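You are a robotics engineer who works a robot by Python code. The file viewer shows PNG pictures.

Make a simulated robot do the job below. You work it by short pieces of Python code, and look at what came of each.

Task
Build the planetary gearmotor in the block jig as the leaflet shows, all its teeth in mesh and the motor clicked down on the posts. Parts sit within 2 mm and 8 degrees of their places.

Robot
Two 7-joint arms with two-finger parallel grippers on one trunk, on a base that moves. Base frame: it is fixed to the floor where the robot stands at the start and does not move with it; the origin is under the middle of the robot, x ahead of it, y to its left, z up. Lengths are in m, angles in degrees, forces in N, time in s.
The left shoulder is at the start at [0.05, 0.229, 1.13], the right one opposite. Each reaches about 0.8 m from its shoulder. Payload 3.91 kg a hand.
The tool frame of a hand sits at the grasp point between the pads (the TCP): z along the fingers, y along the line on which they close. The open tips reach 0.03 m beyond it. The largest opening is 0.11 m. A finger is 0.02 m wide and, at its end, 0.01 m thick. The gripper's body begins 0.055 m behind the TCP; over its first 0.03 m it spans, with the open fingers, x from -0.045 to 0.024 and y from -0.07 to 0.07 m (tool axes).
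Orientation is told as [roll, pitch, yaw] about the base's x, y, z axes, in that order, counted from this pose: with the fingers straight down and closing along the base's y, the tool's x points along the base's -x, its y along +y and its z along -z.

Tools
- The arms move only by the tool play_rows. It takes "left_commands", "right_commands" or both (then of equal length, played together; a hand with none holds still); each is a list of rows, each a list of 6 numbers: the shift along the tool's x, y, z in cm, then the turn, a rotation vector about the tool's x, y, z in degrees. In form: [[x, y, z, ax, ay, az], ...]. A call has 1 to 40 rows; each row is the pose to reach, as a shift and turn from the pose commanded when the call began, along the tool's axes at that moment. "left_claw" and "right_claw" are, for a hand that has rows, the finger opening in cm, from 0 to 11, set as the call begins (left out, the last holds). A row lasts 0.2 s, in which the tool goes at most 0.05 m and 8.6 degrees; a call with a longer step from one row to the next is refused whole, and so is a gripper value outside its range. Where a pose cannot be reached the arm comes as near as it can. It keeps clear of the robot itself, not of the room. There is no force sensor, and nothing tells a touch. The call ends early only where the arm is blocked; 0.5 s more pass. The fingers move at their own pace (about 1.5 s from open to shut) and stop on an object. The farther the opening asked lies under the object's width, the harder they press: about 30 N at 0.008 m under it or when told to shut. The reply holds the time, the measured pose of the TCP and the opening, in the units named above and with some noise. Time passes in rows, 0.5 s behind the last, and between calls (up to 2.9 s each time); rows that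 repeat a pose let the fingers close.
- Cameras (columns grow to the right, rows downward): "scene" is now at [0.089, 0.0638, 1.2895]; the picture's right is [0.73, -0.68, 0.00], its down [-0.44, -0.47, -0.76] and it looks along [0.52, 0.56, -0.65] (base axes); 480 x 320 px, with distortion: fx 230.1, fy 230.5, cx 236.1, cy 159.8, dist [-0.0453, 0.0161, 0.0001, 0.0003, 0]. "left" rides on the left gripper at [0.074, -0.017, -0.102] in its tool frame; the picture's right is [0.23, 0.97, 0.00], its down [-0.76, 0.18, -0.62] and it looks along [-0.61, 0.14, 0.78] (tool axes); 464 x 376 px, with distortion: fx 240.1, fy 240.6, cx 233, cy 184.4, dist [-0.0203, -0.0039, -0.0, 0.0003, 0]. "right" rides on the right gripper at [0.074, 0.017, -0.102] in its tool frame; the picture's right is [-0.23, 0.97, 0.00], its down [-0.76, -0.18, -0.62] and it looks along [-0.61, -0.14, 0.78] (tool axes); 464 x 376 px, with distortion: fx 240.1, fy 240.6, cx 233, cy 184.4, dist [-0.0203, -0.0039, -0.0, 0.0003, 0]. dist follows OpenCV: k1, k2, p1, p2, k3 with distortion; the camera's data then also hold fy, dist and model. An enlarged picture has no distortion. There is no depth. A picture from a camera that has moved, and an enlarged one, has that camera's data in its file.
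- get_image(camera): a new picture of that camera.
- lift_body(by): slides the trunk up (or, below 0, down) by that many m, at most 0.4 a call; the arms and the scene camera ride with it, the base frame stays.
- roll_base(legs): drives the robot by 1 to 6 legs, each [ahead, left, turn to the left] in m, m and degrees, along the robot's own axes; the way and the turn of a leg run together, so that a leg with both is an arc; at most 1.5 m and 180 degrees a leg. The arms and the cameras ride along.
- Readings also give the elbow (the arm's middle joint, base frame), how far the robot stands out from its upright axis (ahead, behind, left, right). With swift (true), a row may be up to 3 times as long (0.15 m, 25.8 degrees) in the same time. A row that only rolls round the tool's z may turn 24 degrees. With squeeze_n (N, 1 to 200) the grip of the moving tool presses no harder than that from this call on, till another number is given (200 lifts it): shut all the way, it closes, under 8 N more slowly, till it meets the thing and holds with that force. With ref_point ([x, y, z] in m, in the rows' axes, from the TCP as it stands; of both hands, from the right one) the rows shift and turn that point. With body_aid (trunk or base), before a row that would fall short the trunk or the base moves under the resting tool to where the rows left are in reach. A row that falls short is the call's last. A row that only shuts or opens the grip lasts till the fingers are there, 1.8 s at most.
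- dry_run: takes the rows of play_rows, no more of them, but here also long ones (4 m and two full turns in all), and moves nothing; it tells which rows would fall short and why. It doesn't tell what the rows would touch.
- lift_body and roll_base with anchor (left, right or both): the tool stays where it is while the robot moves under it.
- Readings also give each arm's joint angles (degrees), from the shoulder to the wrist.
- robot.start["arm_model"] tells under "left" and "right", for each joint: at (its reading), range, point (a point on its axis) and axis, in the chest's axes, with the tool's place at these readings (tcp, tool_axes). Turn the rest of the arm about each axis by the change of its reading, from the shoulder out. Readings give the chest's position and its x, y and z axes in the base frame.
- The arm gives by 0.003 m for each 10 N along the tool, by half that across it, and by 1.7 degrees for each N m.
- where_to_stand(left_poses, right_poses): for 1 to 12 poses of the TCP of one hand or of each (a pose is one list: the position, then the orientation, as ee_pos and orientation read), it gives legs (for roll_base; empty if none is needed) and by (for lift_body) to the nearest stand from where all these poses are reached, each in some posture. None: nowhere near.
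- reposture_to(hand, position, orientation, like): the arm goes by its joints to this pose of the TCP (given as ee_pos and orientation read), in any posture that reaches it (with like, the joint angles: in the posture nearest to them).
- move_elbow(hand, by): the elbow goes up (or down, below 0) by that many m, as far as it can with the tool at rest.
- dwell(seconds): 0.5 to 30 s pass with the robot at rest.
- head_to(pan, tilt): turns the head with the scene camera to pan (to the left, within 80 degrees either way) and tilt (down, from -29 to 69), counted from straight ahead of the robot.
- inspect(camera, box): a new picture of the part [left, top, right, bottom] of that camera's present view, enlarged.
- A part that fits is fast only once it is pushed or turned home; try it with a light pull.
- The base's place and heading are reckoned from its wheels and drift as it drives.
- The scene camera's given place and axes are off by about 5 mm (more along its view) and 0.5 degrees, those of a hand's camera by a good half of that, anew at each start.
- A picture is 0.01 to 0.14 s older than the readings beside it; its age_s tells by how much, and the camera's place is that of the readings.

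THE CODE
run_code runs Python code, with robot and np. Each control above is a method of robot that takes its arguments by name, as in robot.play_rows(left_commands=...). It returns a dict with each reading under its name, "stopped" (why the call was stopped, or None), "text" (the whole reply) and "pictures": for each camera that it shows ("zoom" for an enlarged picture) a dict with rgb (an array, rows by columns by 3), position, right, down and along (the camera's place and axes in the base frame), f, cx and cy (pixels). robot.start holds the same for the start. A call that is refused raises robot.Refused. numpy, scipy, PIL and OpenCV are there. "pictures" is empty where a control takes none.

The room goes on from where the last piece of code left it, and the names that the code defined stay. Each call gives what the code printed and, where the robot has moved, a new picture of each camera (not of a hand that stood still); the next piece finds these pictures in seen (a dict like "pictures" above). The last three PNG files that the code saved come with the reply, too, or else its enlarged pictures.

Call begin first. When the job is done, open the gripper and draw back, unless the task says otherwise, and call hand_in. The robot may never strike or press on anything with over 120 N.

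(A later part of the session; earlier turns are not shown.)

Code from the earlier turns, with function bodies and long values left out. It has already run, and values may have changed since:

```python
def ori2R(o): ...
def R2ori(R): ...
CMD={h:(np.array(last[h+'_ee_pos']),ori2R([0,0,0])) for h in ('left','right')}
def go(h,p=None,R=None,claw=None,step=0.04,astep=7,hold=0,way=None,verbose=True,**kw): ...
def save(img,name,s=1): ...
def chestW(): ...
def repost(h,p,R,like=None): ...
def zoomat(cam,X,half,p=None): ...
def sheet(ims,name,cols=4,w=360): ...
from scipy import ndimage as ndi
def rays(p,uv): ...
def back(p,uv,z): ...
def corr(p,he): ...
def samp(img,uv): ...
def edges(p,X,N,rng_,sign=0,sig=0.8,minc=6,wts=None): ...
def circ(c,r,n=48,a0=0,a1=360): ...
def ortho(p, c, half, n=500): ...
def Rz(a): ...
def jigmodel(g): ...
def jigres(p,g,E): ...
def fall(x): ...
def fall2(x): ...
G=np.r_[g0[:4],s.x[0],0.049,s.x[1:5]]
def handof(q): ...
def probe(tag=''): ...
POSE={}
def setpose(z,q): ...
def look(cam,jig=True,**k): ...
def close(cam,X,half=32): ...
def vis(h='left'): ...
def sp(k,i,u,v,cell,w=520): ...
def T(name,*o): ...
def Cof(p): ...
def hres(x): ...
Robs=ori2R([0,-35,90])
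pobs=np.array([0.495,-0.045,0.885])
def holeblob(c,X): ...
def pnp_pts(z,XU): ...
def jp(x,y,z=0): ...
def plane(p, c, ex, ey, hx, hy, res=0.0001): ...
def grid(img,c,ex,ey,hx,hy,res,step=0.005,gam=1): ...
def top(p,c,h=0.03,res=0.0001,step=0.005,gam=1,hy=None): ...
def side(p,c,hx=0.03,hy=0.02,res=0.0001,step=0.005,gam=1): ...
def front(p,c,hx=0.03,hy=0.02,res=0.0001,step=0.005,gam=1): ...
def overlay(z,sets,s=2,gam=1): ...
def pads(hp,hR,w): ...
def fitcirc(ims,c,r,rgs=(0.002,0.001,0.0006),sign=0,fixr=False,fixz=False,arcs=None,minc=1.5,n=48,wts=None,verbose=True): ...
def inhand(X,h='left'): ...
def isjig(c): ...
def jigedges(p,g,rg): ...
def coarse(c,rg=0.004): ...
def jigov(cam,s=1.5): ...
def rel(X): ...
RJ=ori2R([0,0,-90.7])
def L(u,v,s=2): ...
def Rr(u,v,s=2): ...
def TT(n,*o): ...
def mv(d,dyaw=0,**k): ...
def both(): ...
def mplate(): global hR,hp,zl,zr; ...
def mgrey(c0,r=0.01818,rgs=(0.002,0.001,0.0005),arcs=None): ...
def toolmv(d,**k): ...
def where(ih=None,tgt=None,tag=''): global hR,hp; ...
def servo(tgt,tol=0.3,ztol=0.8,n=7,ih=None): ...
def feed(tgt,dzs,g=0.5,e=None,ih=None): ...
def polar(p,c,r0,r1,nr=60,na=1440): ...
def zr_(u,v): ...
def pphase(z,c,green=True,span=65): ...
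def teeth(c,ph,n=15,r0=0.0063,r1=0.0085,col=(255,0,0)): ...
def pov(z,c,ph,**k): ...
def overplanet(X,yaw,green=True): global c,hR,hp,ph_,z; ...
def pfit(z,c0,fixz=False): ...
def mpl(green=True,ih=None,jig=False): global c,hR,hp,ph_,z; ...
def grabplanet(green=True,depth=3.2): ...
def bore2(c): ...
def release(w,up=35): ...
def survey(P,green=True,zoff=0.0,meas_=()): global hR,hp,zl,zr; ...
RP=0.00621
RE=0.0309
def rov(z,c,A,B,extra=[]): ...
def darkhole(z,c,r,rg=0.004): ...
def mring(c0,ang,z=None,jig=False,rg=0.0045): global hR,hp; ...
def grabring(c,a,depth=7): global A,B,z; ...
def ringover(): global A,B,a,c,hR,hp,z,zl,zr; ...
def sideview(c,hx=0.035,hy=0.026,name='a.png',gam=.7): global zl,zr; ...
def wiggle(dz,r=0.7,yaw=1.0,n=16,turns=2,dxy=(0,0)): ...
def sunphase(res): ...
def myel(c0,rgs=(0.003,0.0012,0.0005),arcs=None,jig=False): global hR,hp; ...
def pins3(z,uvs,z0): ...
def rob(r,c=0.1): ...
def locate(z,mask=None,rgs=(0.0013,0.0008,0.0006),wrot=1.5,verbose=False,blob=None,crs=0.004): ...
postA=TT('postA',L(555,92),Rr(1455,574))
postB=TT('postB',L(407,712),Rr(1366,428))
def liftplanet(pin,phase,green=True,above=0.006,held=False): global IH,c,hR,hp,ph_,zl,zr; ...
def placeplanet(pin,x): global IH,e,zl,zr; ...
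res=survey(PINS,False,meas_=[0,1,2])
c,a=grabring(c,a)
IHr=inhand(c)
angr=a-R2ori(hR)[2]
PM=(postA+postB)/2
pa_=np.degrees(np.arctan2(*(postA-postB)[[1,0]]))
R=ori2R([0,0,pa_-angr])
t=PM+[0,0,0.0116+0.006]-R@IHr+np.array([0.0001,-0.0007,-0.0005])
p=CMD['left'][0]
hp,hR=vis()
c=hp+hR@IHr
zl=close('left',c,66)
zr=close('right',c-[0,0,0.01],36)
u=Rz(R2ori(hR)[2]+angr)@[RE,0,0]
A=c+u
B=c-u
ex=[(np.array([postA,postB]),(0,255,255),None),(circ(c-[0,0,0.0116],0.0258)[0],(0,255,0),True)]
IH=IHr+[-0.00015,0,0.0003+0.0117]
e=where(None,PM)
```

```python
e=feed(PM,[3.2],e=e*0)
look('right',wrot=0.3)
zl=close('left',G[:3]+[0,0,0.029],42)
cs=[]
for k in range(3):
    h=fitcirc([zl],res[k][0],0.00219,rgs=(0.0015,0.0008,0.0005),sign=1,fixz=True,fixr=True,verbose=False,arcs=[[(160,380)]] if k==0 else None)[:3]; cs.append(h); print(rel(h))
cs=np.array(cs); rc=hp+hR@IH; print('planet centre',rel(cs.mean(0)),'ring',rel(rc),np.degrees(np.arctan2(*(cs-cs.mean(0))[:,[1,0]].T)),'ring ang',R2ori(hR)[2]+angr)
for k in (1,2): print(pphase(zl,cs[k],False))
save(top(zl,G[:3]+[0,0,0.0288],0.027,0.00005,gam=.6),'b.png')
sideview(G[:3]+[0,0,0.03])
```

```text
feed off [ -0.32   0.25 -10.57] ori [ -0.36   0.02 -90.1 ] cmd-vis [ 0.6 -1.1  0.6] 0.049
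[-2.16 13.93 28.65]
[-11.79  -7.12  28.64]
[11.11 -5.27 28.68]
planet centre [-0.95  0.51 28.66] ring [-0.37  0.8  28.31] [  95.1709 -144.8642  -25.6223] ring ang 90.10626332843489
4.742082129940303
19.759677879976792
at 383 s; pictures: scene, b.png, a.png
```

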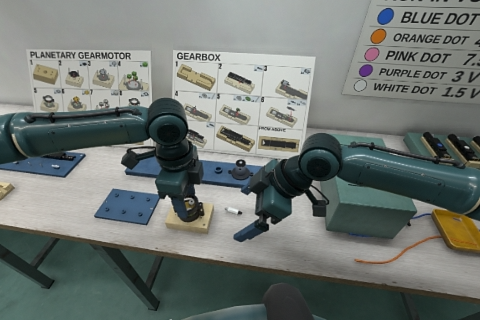

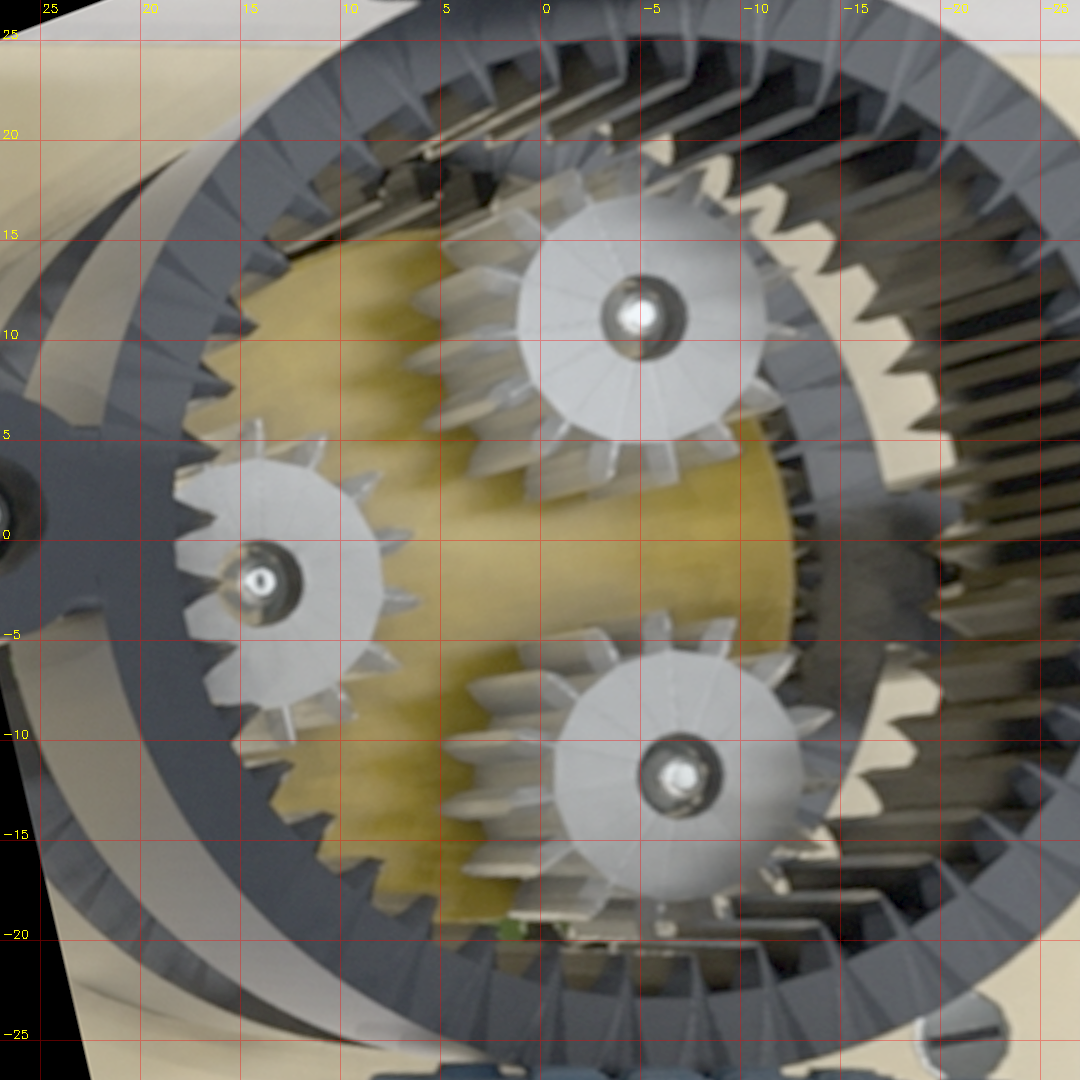

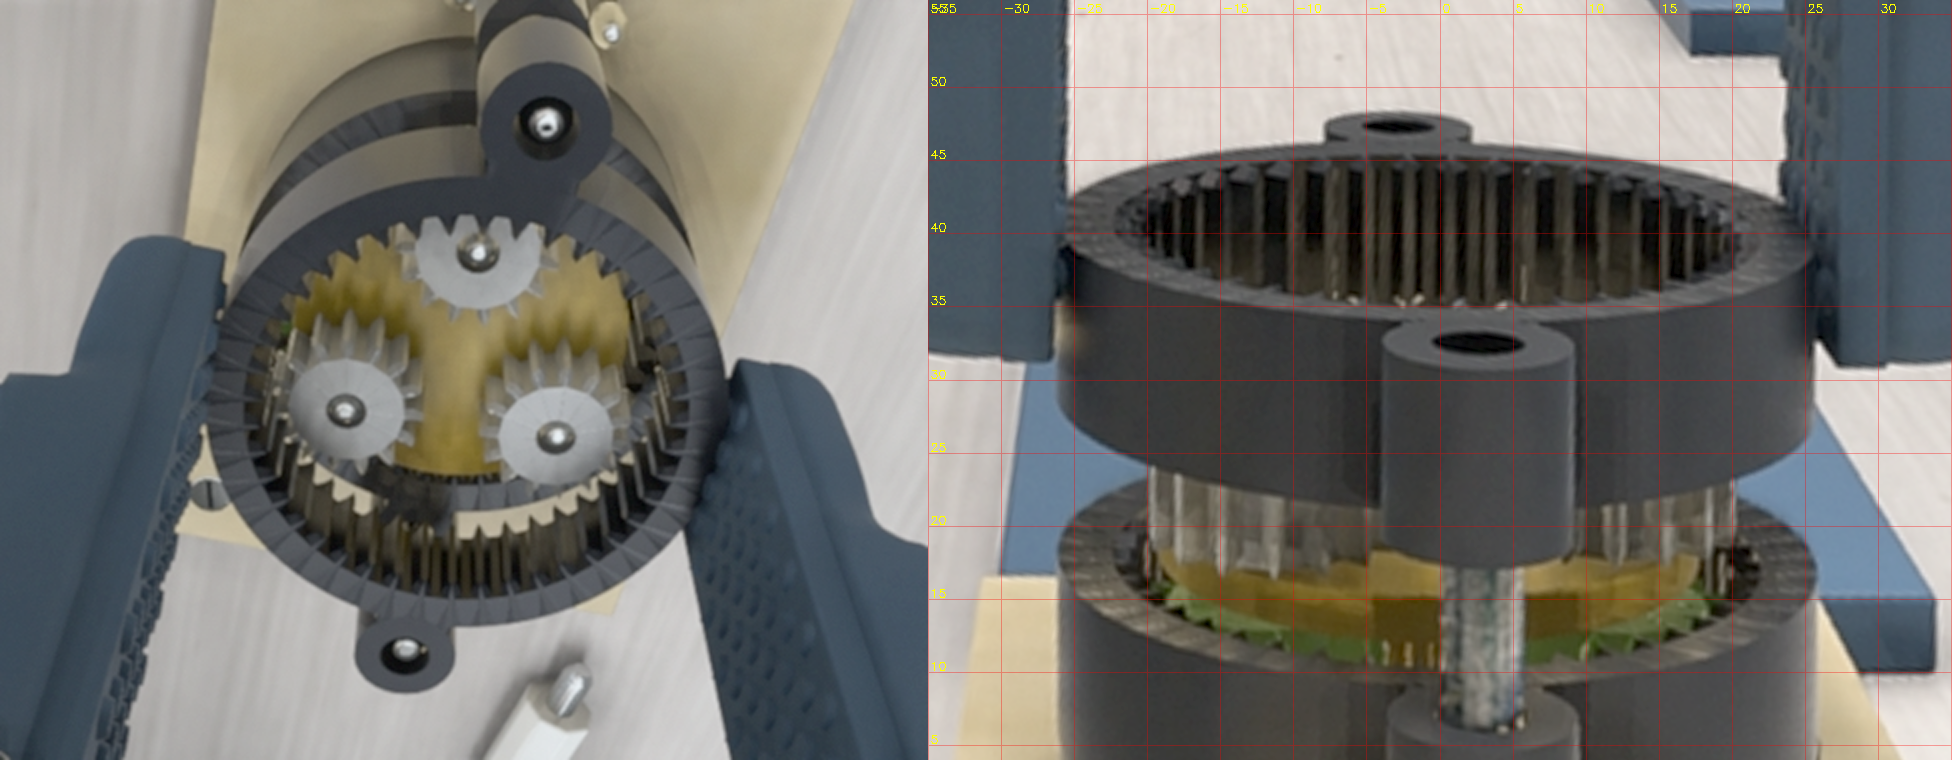

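```python
e=feed(PM,[4.5],e=e*0)
def ridge(z,c,a0=0,a1=360):
    # phase from the bright ridge / tooth top next to the root circle
    pol=polar(z,c-[0,0,0.0001],0.0064,0.0072,8,720).astype(float).mean(0).min(1)
    a=np.arange(720)/2; w=(((a-a0)%360)<(a1-a0)).astype(float); w=ndi.gaussian_filter1d(w,20,mode='wrap')
    s_=pol-ndi.uniform_filter1d(pol,48,mode='wrap')
    return (np.degrees(np.angle(np.sum(w*s_*np.exp(1j*np.radians(a)*15))))/15)%24
def look3(zp=0.0288):
    global zl,cs
    zl=close('left',G[:3]+[0,0,zp],40); out=[]
    for k in range(3):
        out.append(fitcirc([zl],cs[k],0.00219,rgs=(0.0015,0.0008,0.0005),sign=1,fixz=True,fixr=True,verbose=False)[:3])
    cs=np.array(out); print([rel(h) for h in cs],'centre',rel(cs.mean(0)),'ring',rel(hp+hR@IH))
    ph=[ridge(zl,cs[0],200,340),ridge(zl,cs[1],230,340),ridge(zl,cs[2],200,290)]; print(ph,[ridge(zl,cs[k],40,140) for k in(1,2)])
    sets=[]
    for k in range(3): sets+=[(circ(cs[k],RP)[0],(255,0,0),True)]+teeth(cs[k],ph[k])
    save(overlay(zl,sets,s=3,gam=.7),'b.png'); return ph
ph=look3()
```

```text
feed off [-0.32  0.26 -6.14] ori [ -0.39  -0.01 -90.04] cmd-vis [ 0.6 -1.1  0.7] 0.03
[array([-2.13, 13.94, 28.65]), array([-11.75,  -7.12,  28.64]), array([11.17, -5.22, 28.68])] centre [-0.9   0.53 28.66] ring [-0.38  0.81 32.75]
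[np.float64(23.325829475246397), np.float64(5.86152305481141), np.float64(21.102206484938588)] [np.float64(4.7340642442517264), np.float64(1.0089099755834527)]
at 384 s; pictures: scene, left, b.png
```

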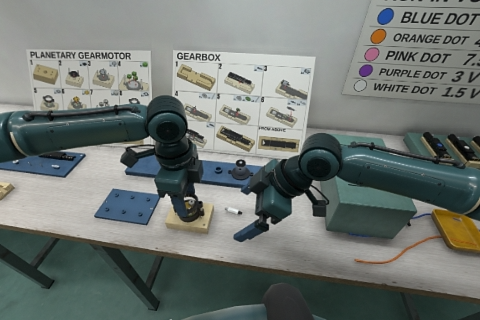

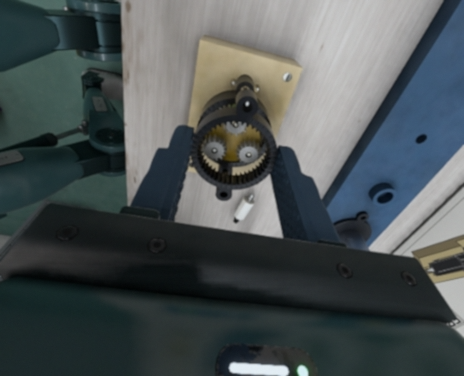

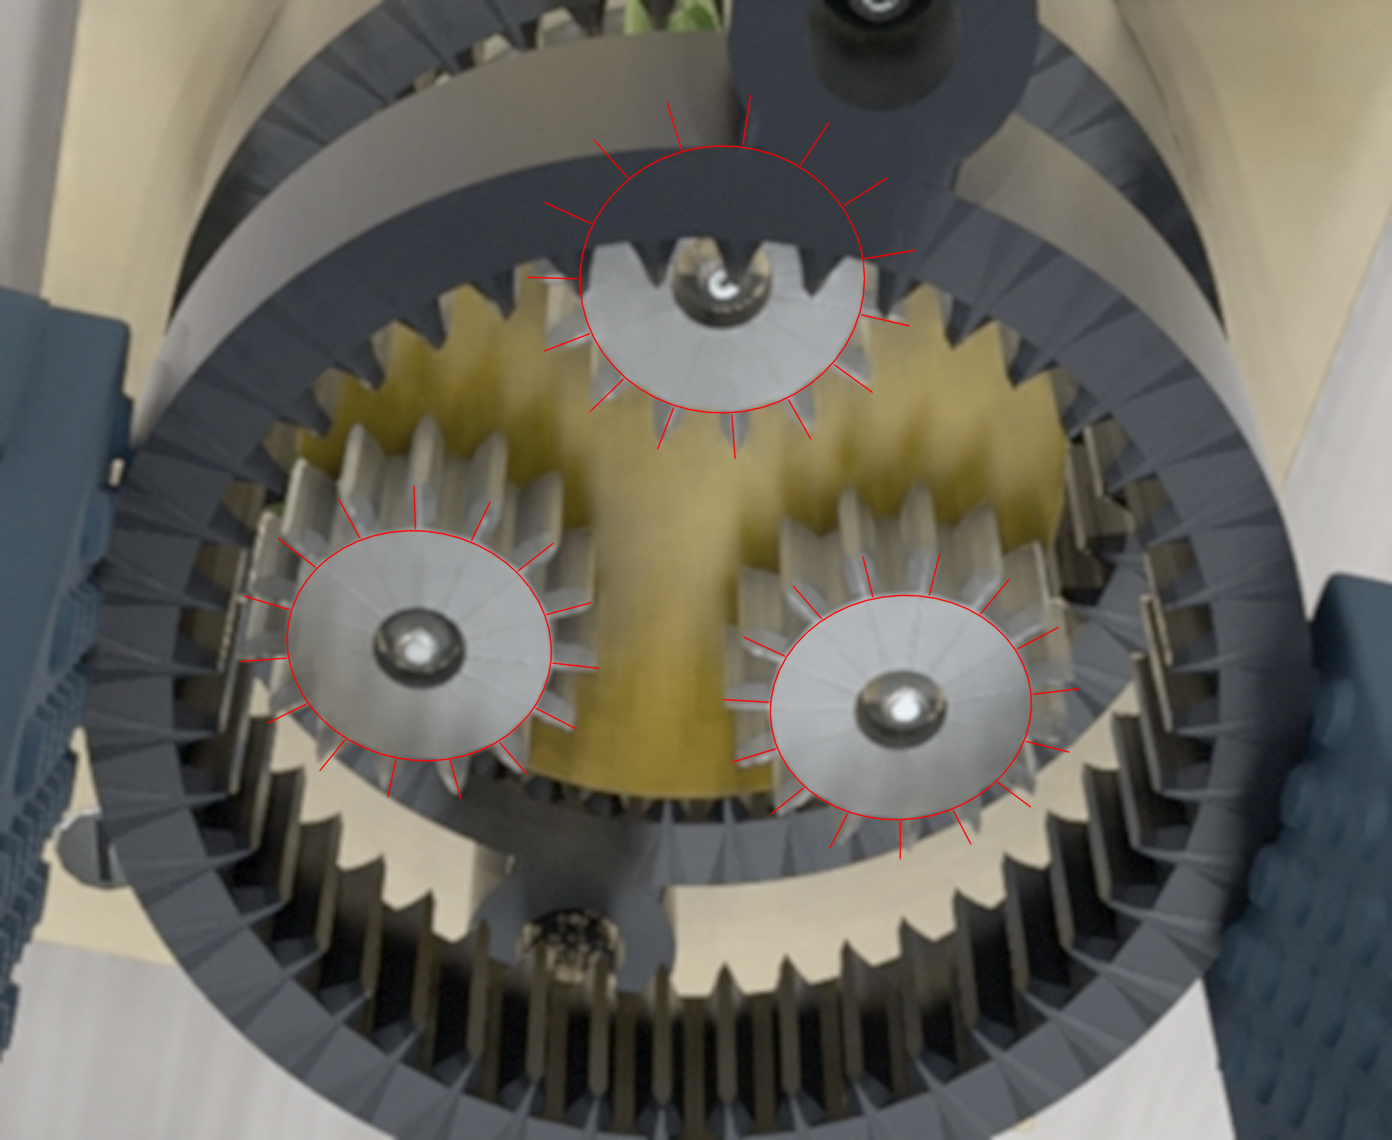

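```python
mv([-1.3,-1.0,-2.0],0.9); e=where(None,PM)
for k in range(4):
    mv([0,0,-1.2]); e=where(None,PM)
    if (CMD['left'][0]-hp)[2]<-0.002: break
sideview(G[:3]+[0,0,0.03])
```

```text
off [-0.28 -0.48 -6.58] ori [ -0.2    0.2  -89.11] cmd-vis [-0.6 -1.2 -0.9] 0.04
 off [-0.31 -1.15 -8.37] ori [ -0.32   0.12 -89.17] cmd-vis [-0.7 -0.6 -0.3] 0.035
 off [-0.71 -1.14 -9.05] ori [ -0.21   0.27 -89.2 ] cmd-vis [-0.2 -0.5 -0.8] 0.04
 off [-0.86 -1.02 -9.73] ori [ -0.16   0.04 -89.21] cmd-vis [-0.  -0.8 -1.3] 0.037
 off [ -0.97  -0.99 -10.3 ] ori [ -0.15   0.01 -89.21] cmd-vis [ 0.1 -0.8 -1.9] 0.04
at 386 s; pictures: scene, left, a.png
```

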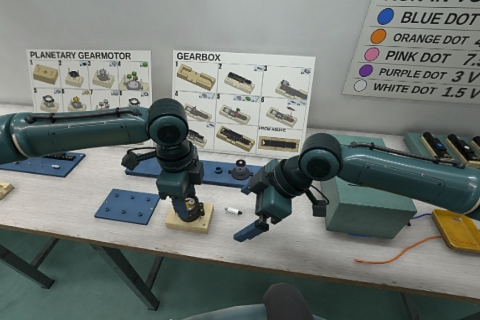

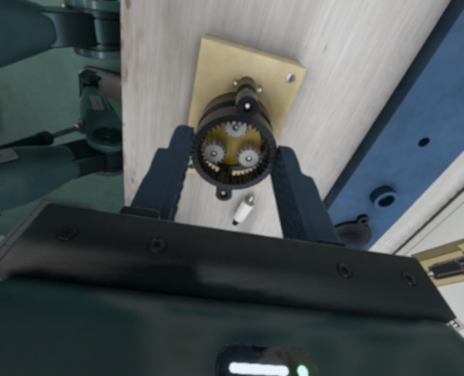

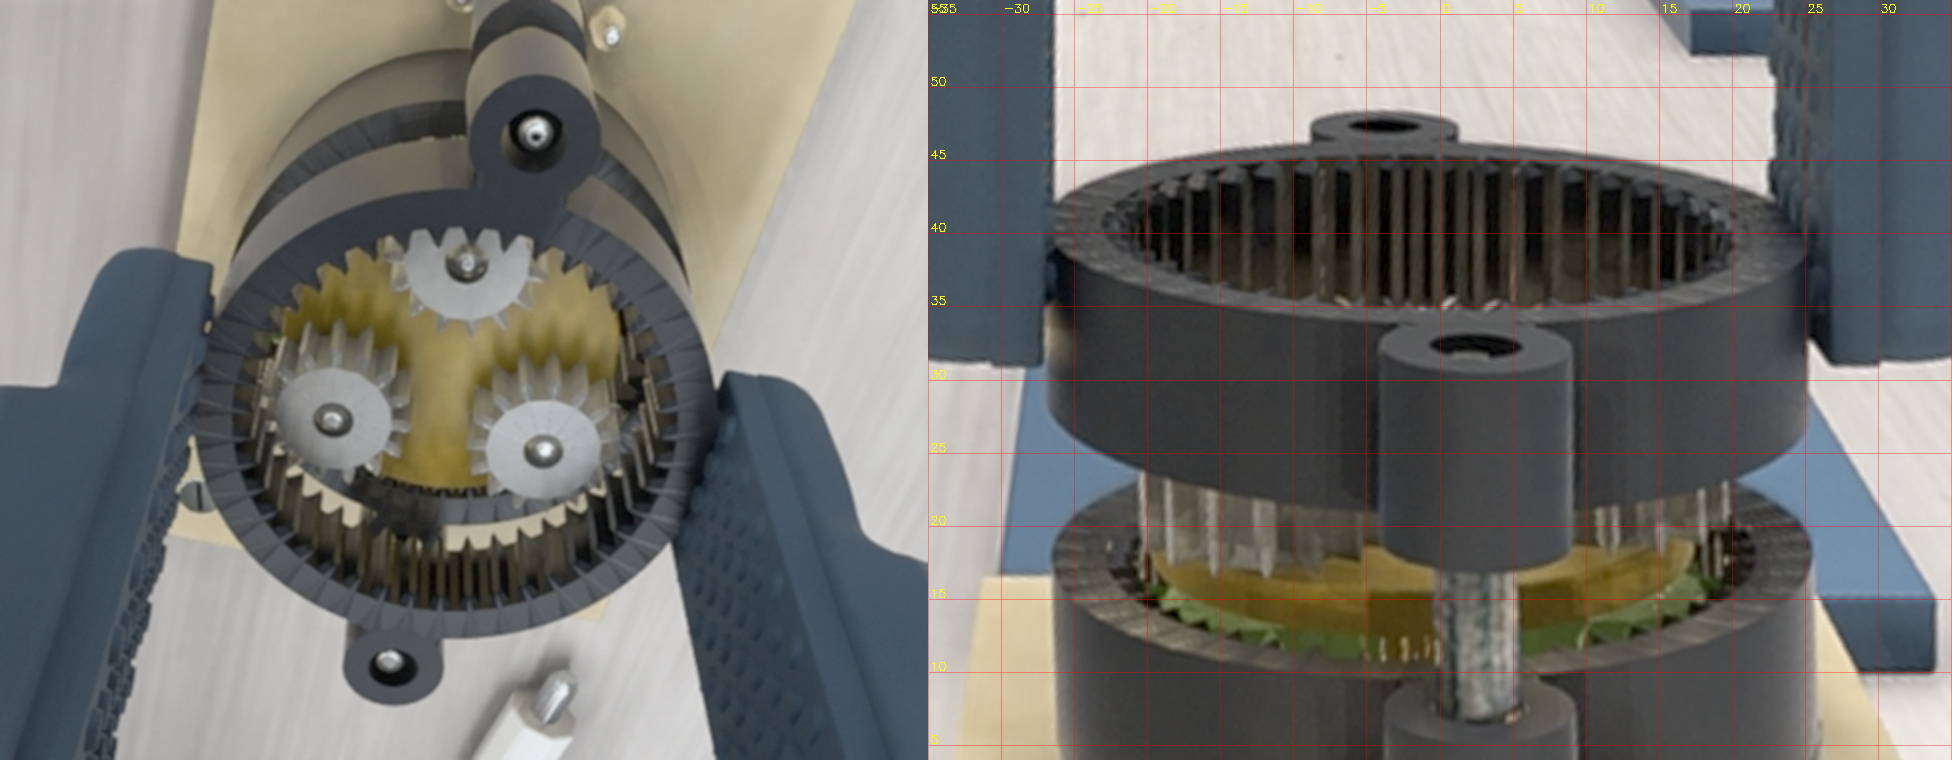

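```python
for k in range(2):
    mv([0.15,0.15,-1.0]); e=where(None,PM)
sideview(G[:3]+[0,0,0.03]); ph=look3()
```

```text
off [ -0.83  -0.7  -12.05] ori [ -0.29  -0.08 -89.28] cmd-vis [ 0.  -1.  -1.2] 0.051
 off [ -0.55  -0.35 -12.74] ori [ -0.21  -0.12 -89.24] cmd-vis [-0.  -1.2 -1.5] 0.039
[array([-2.21, 13.37, 28.65]), array([-12.24,  -7.57,  28.64]), array([10.81, -5.95, 28.68])] centre [-1.21 -0.05 28.66] ring [-0.61  0.2  26.15]
[np.float64(22.713235943414624), np.float64(5.054115948999429), np.float64(21.477535677284557)] [np.float64(2.096868169714818), np.float64(1.4467621046603056)]
at 387 s; pictures: scene, a.png, b.png
```

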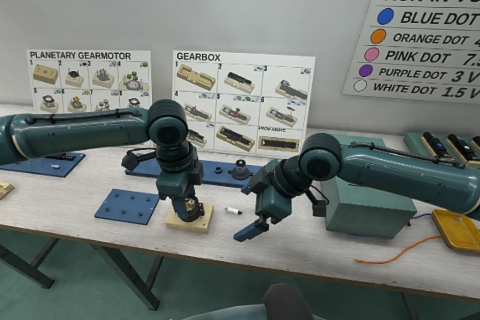

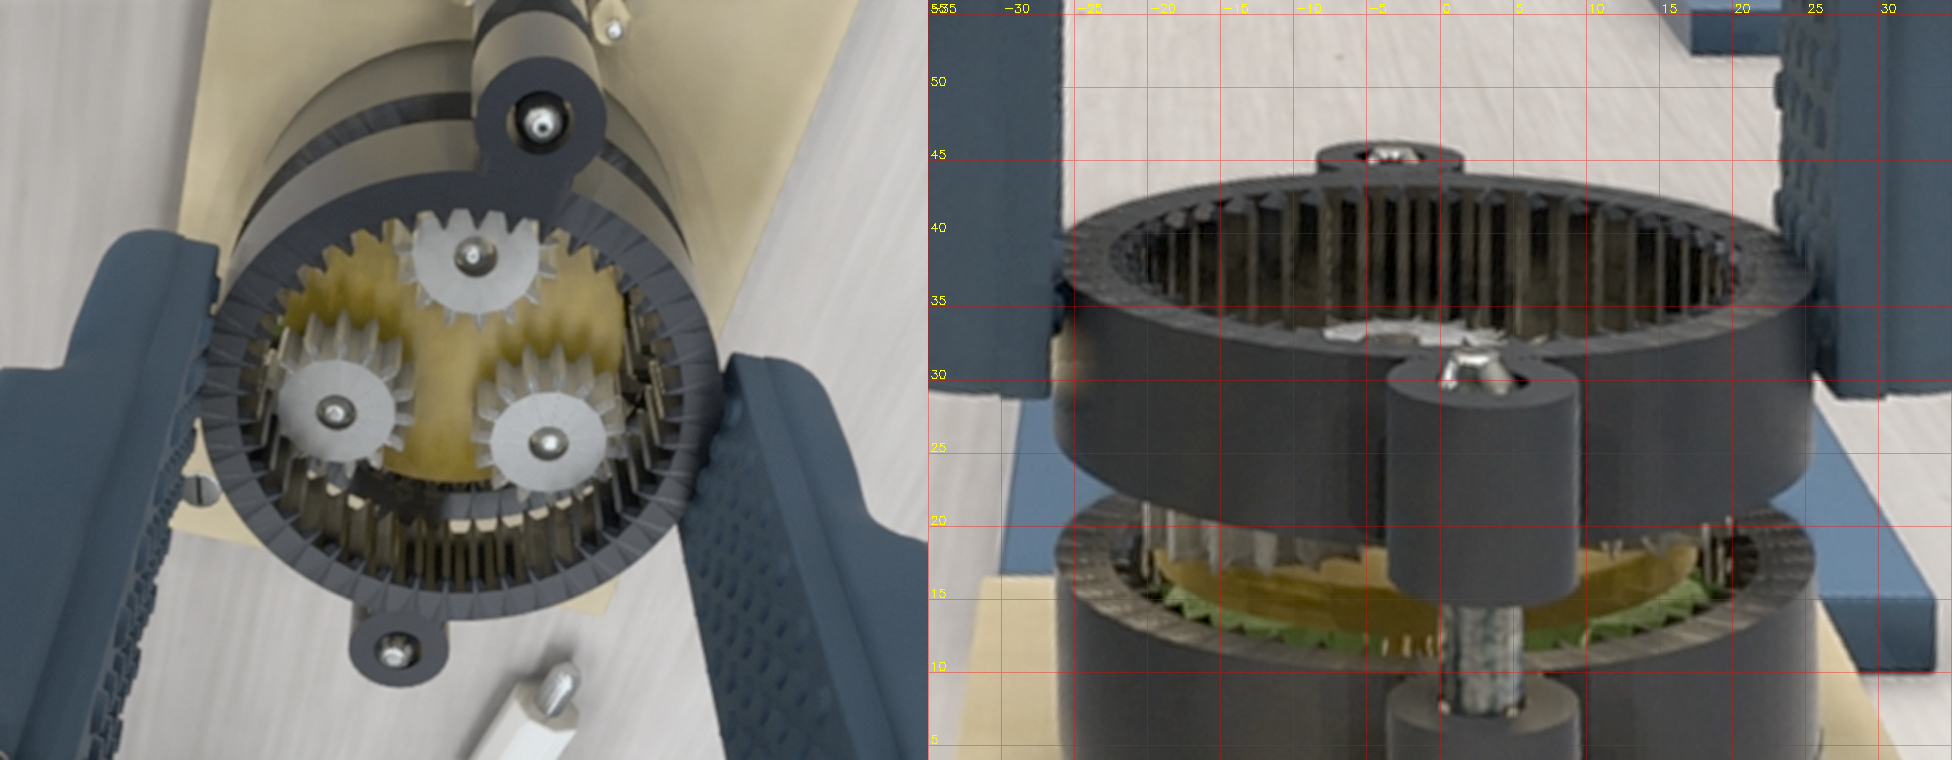

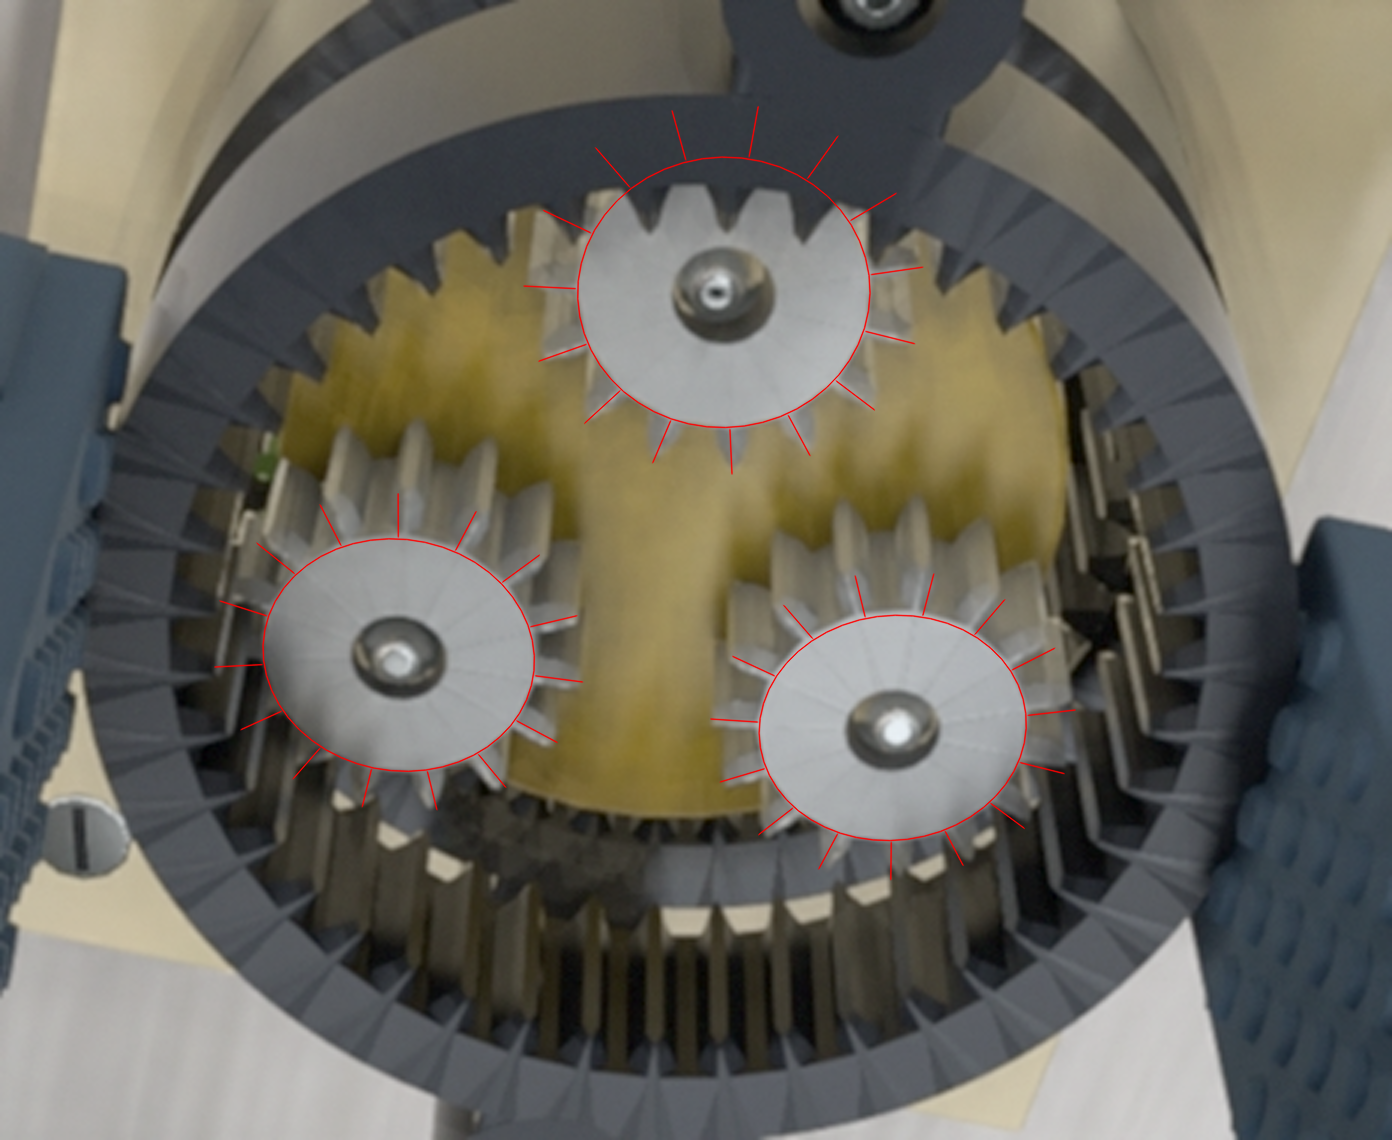

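```python
mv([0.2,0.5,-0.6],-0.6); e=where(None,PM)
for k in range(2):
    mv([0,0,-1.2]); e=where(None,PM)
    if (CMD['left'][0]-hp)[2]<-0.003: break
sideview(G[:3]+[0,0,0.025])
```

```text
off [ -0.44  -0.32 -14.2 ] ori [ -0.28  -0.07 -89.88] cmd-vis [-0.  -0.7 -0.6] 0.049
 off [ -0.76  -0.58 -15.08] ori [ -0.03  -0.01 -89.91] cmd-vis [ 0.5 -0.4 -1. ] 0.055
 off [ -0.76   0.09 -16.12] ori [ -0.18  -0.17 -89.91] cmd-vis [ 0.4 -1.2 -1.1] 0.05
at 389 s; pictures: scene, left, a.png
```

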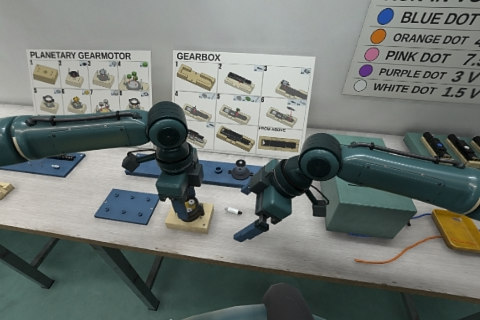

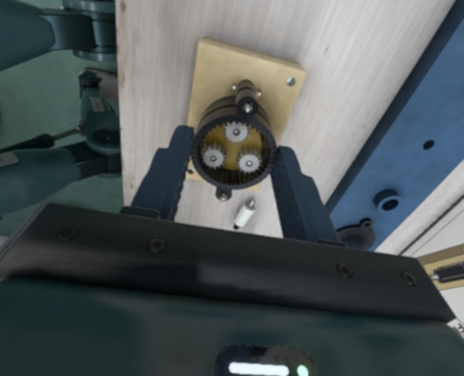

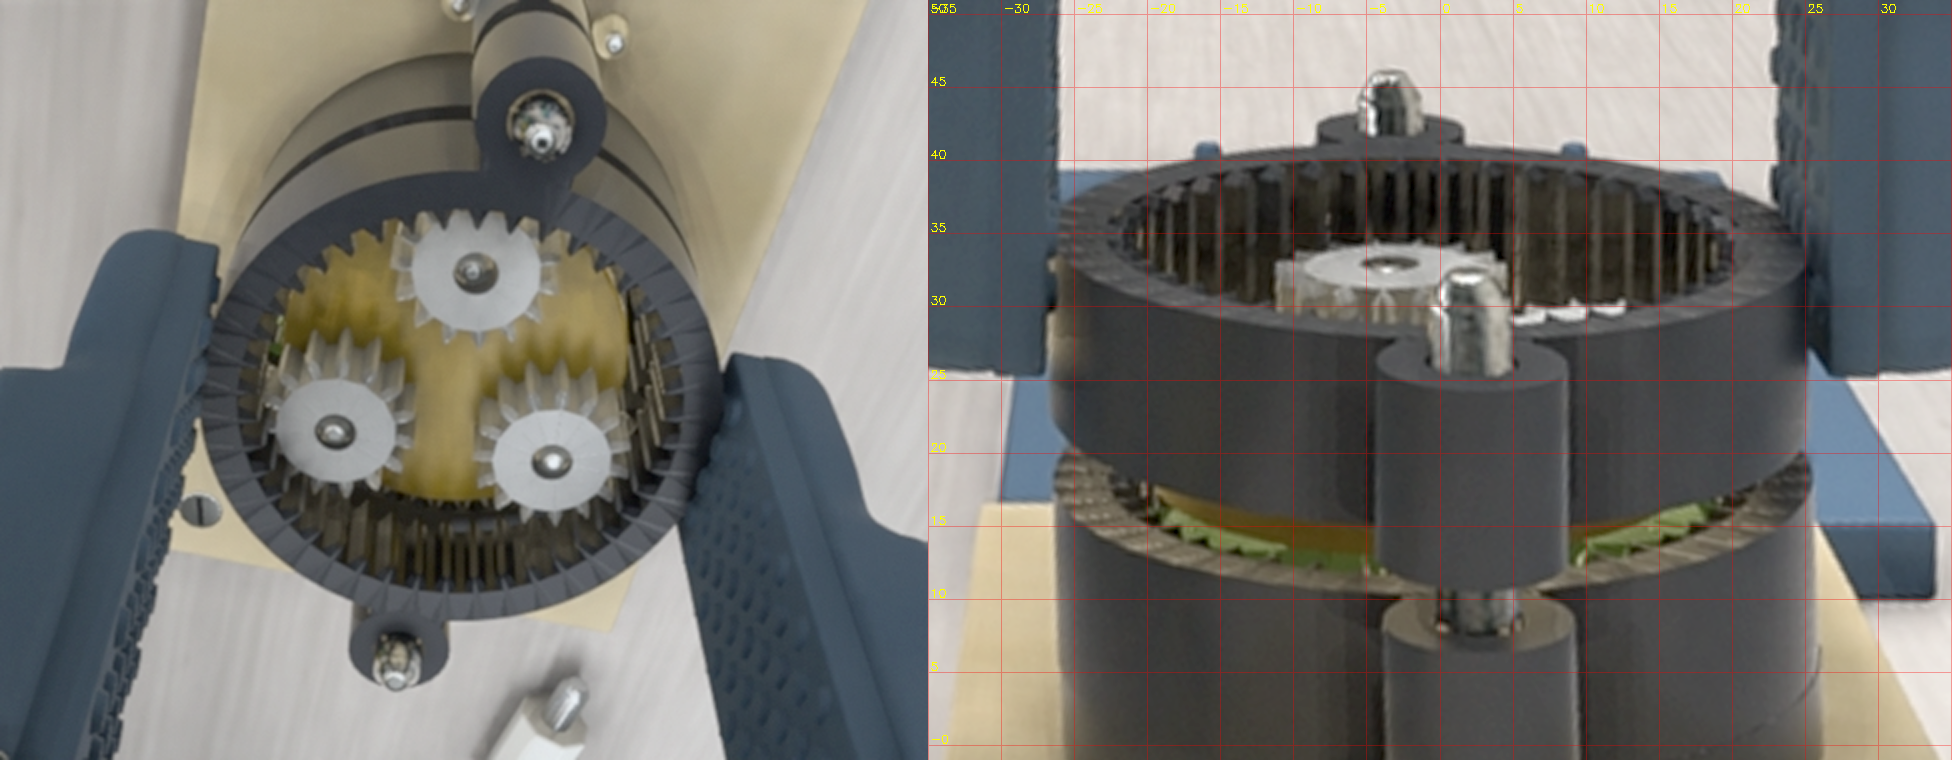

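```python
zr=close('right',G[:3]+[0,-0.015,0.008],32)
save(side(zr,G[:3]+[0,-0.031,0.008],0.03,0.016,0.00004,0.002,gam=.6),'a.png')
```

```text
at 389 s; pictures: a.png
```

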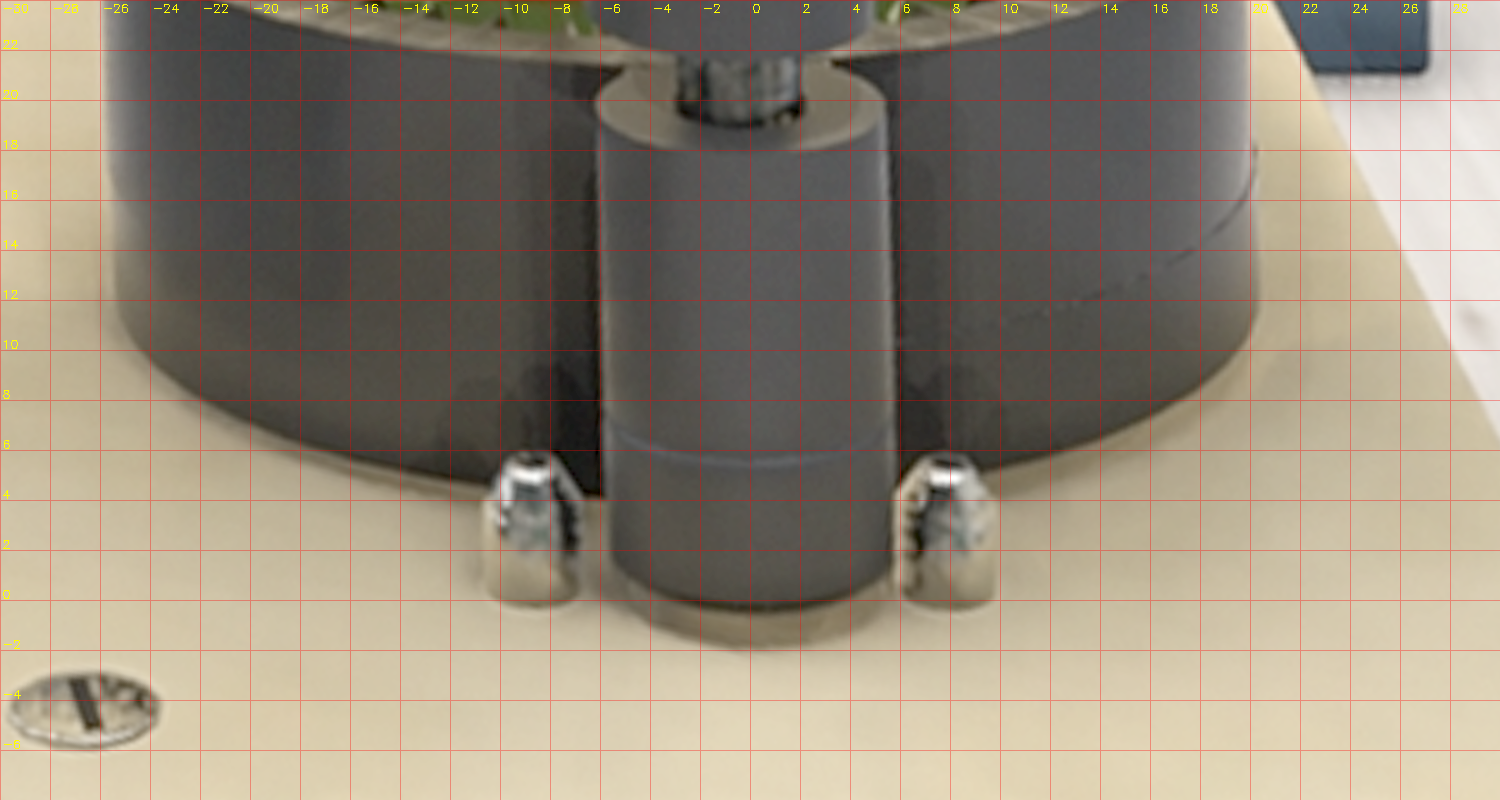

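```python
wiggle(-3.2,r=0.4,yaw=0.4,n=12,dxy=(0.4,-0.1)); e=where(None,PM)
for k in range(3):
    mv([-0.4*(e[0]+0.1),-0.4*(e[1]+0.2),-1.0]); e=where(None,PM)
    if (CMD['left'][0]-hp)[2]<-0.002: break
sideview(G[:3]+[0,0,0.02])
zr=close('right',G[:3]+[0,-0.015,0.012],32)
save(side(zr,G[:3]+[0,-0.031,0.012],0.03,0.02,0.00005,0.002,gam=.6),'b.png')
```

```text
off [ -0.48  -0.13 -19.8 ] ori [  0.08   0.13 -89.67] cmd-vis [ 0.7 -0.9 -0.6] 0.053
 off [ -0.13  -0.38 -21.33] ori [ -0.01   0.05 -89.56] cmd-vis [ 0.4 -0.7 -0.1] 0.106
 off [ -0.28  -0.17 -20.92] ori [  0.05   0.06 -89.64] cmd-vis [ 0.6 -0.9 -1.5] 0.054
 off [ -0.16  -0.18 -20.92] ori [  0.07   0.06 -89.64] cmd-vis [ 0.6 -0.9 -2.5] 0.044
at 393 s; pictures: scene, left, a.png, b.png
```

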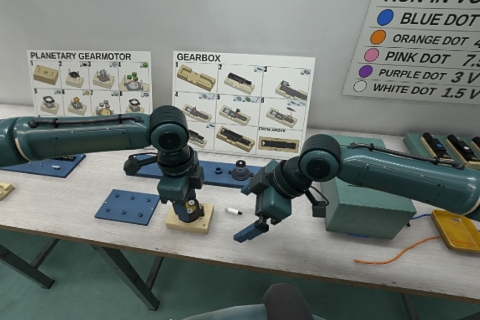

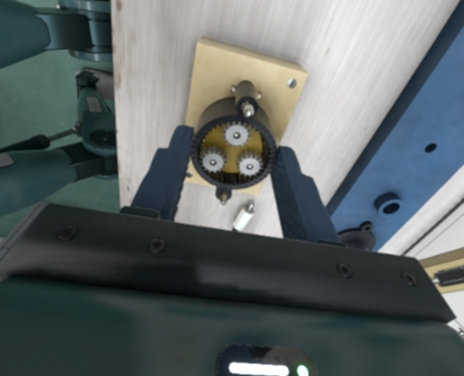

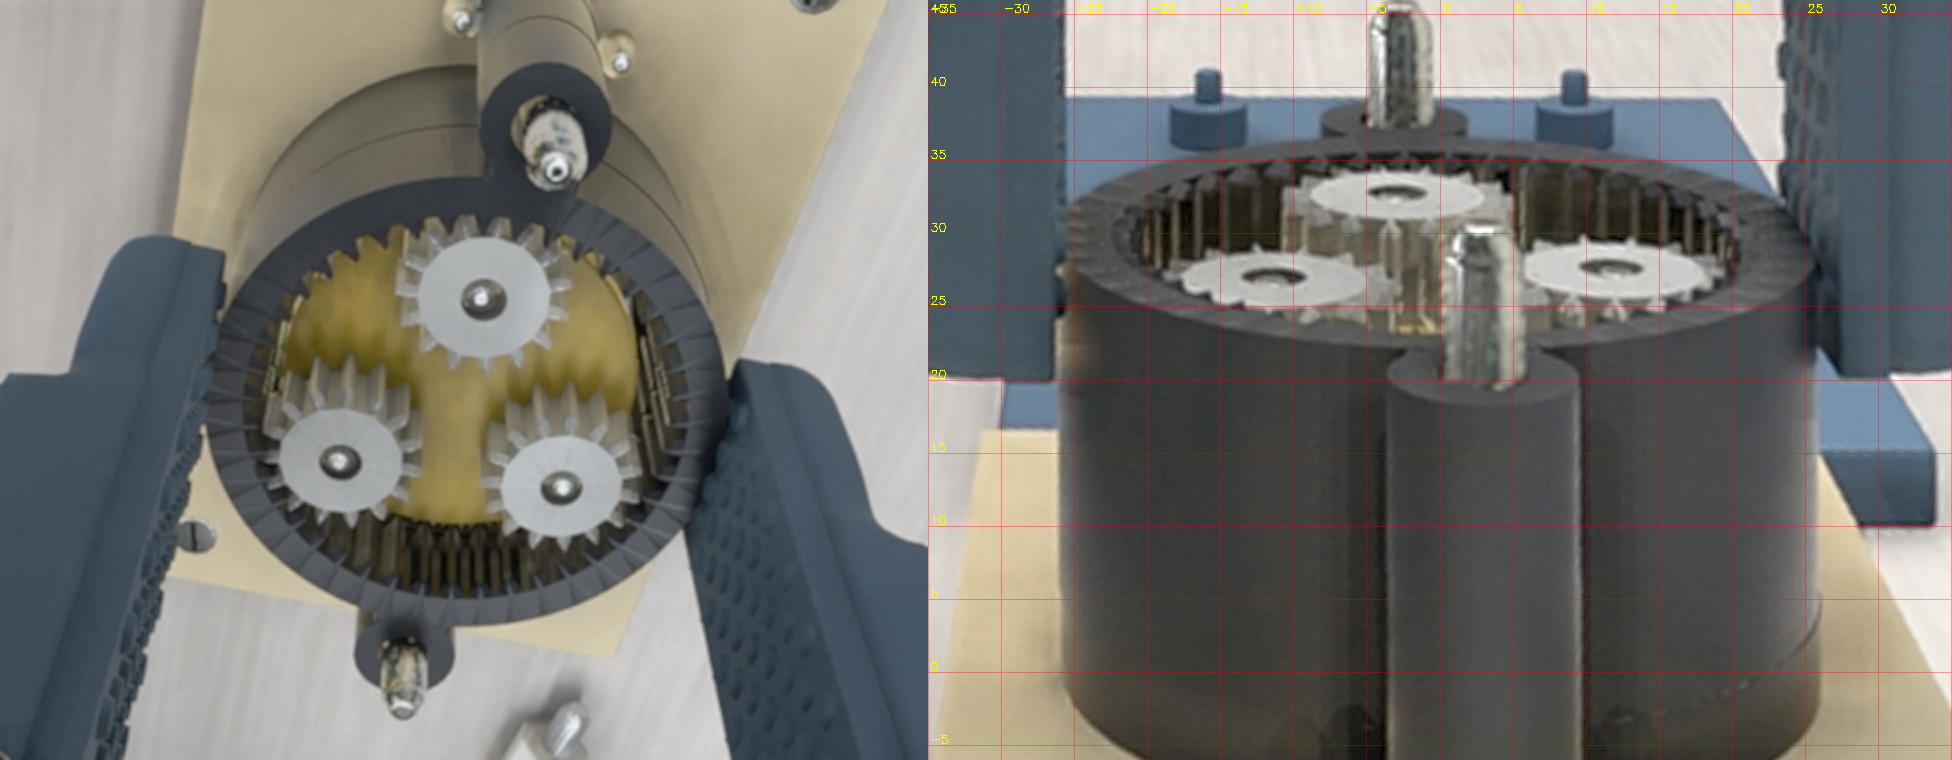

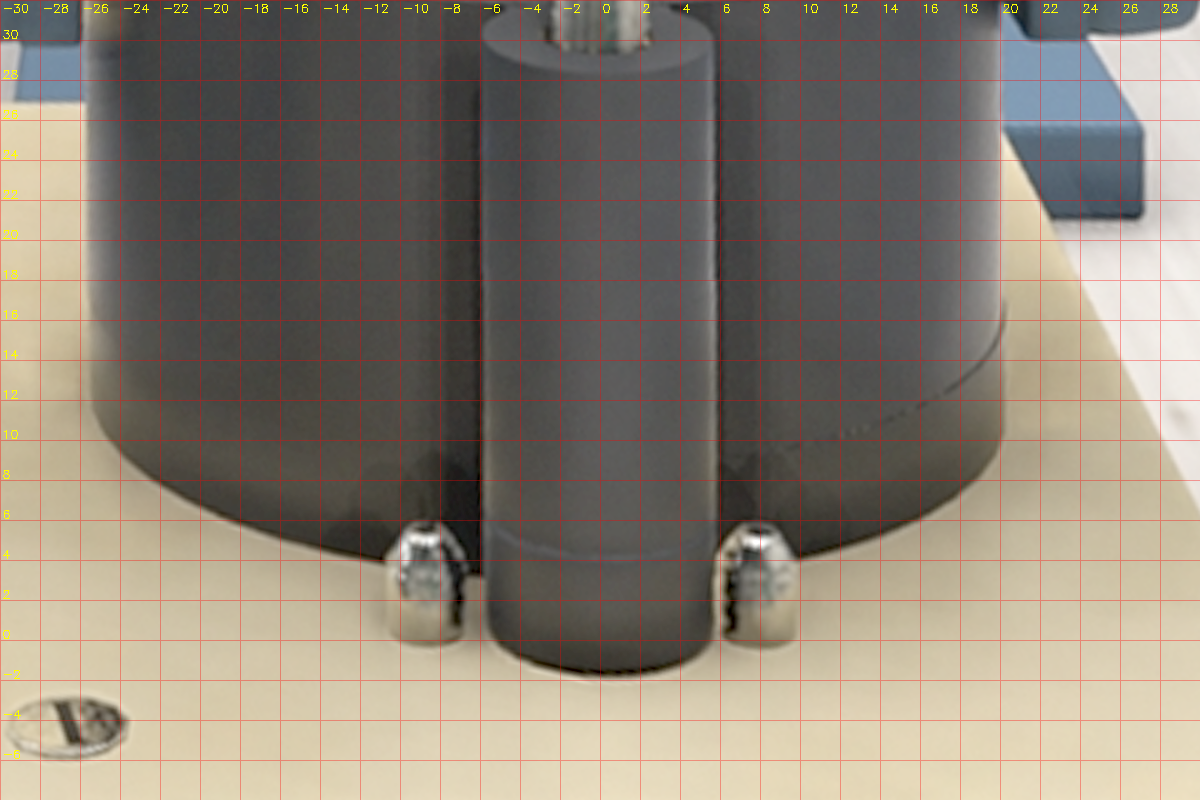

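```python
mv([0,0,1.6]); release(6.0,40)
go('left',[G[0],G[1]-0.012,0.915],RJ,claw=7,hold=2,verbose=False)
PINS=cs.copy(); PINS[:,2]=G[2]+0.0288
res=survey(PINS,False,meas_=[0,1,2]); cc,sig=sunphase(res); print(sig)
zl=close('left',G[:3]+[0,0,0.034],62); zr=close('right',G[:3]+[0,0,0.03],32)
save(np.hstack([overlay(z_,[(np.array([postA,postB]),(0,255,255),None)]) for z_ in(zl,zr)]),'b.png')
```

```text
0 planet rel [-1.64 13.83 28.8 ] off pin [0.57 0.46 0.  ] phase 21.4
1 planet rel [-11.59  -7.14  28.8 ] off pin [0.65 0.44 0.  ] phase 0.0
2 planet rel [11.29 -5.18 28.8 ] off pin [0.48 0.77 0.  ] phase 24.0
phi 94.25 sun 5.3
phi -145.08 sun 3.5
phi -25.47 sun 2.7
centre [-0.65  0.51 28.8 ]
3.8572398878011662
at 397 s; pictures: scene, left, a.png, b.png
```

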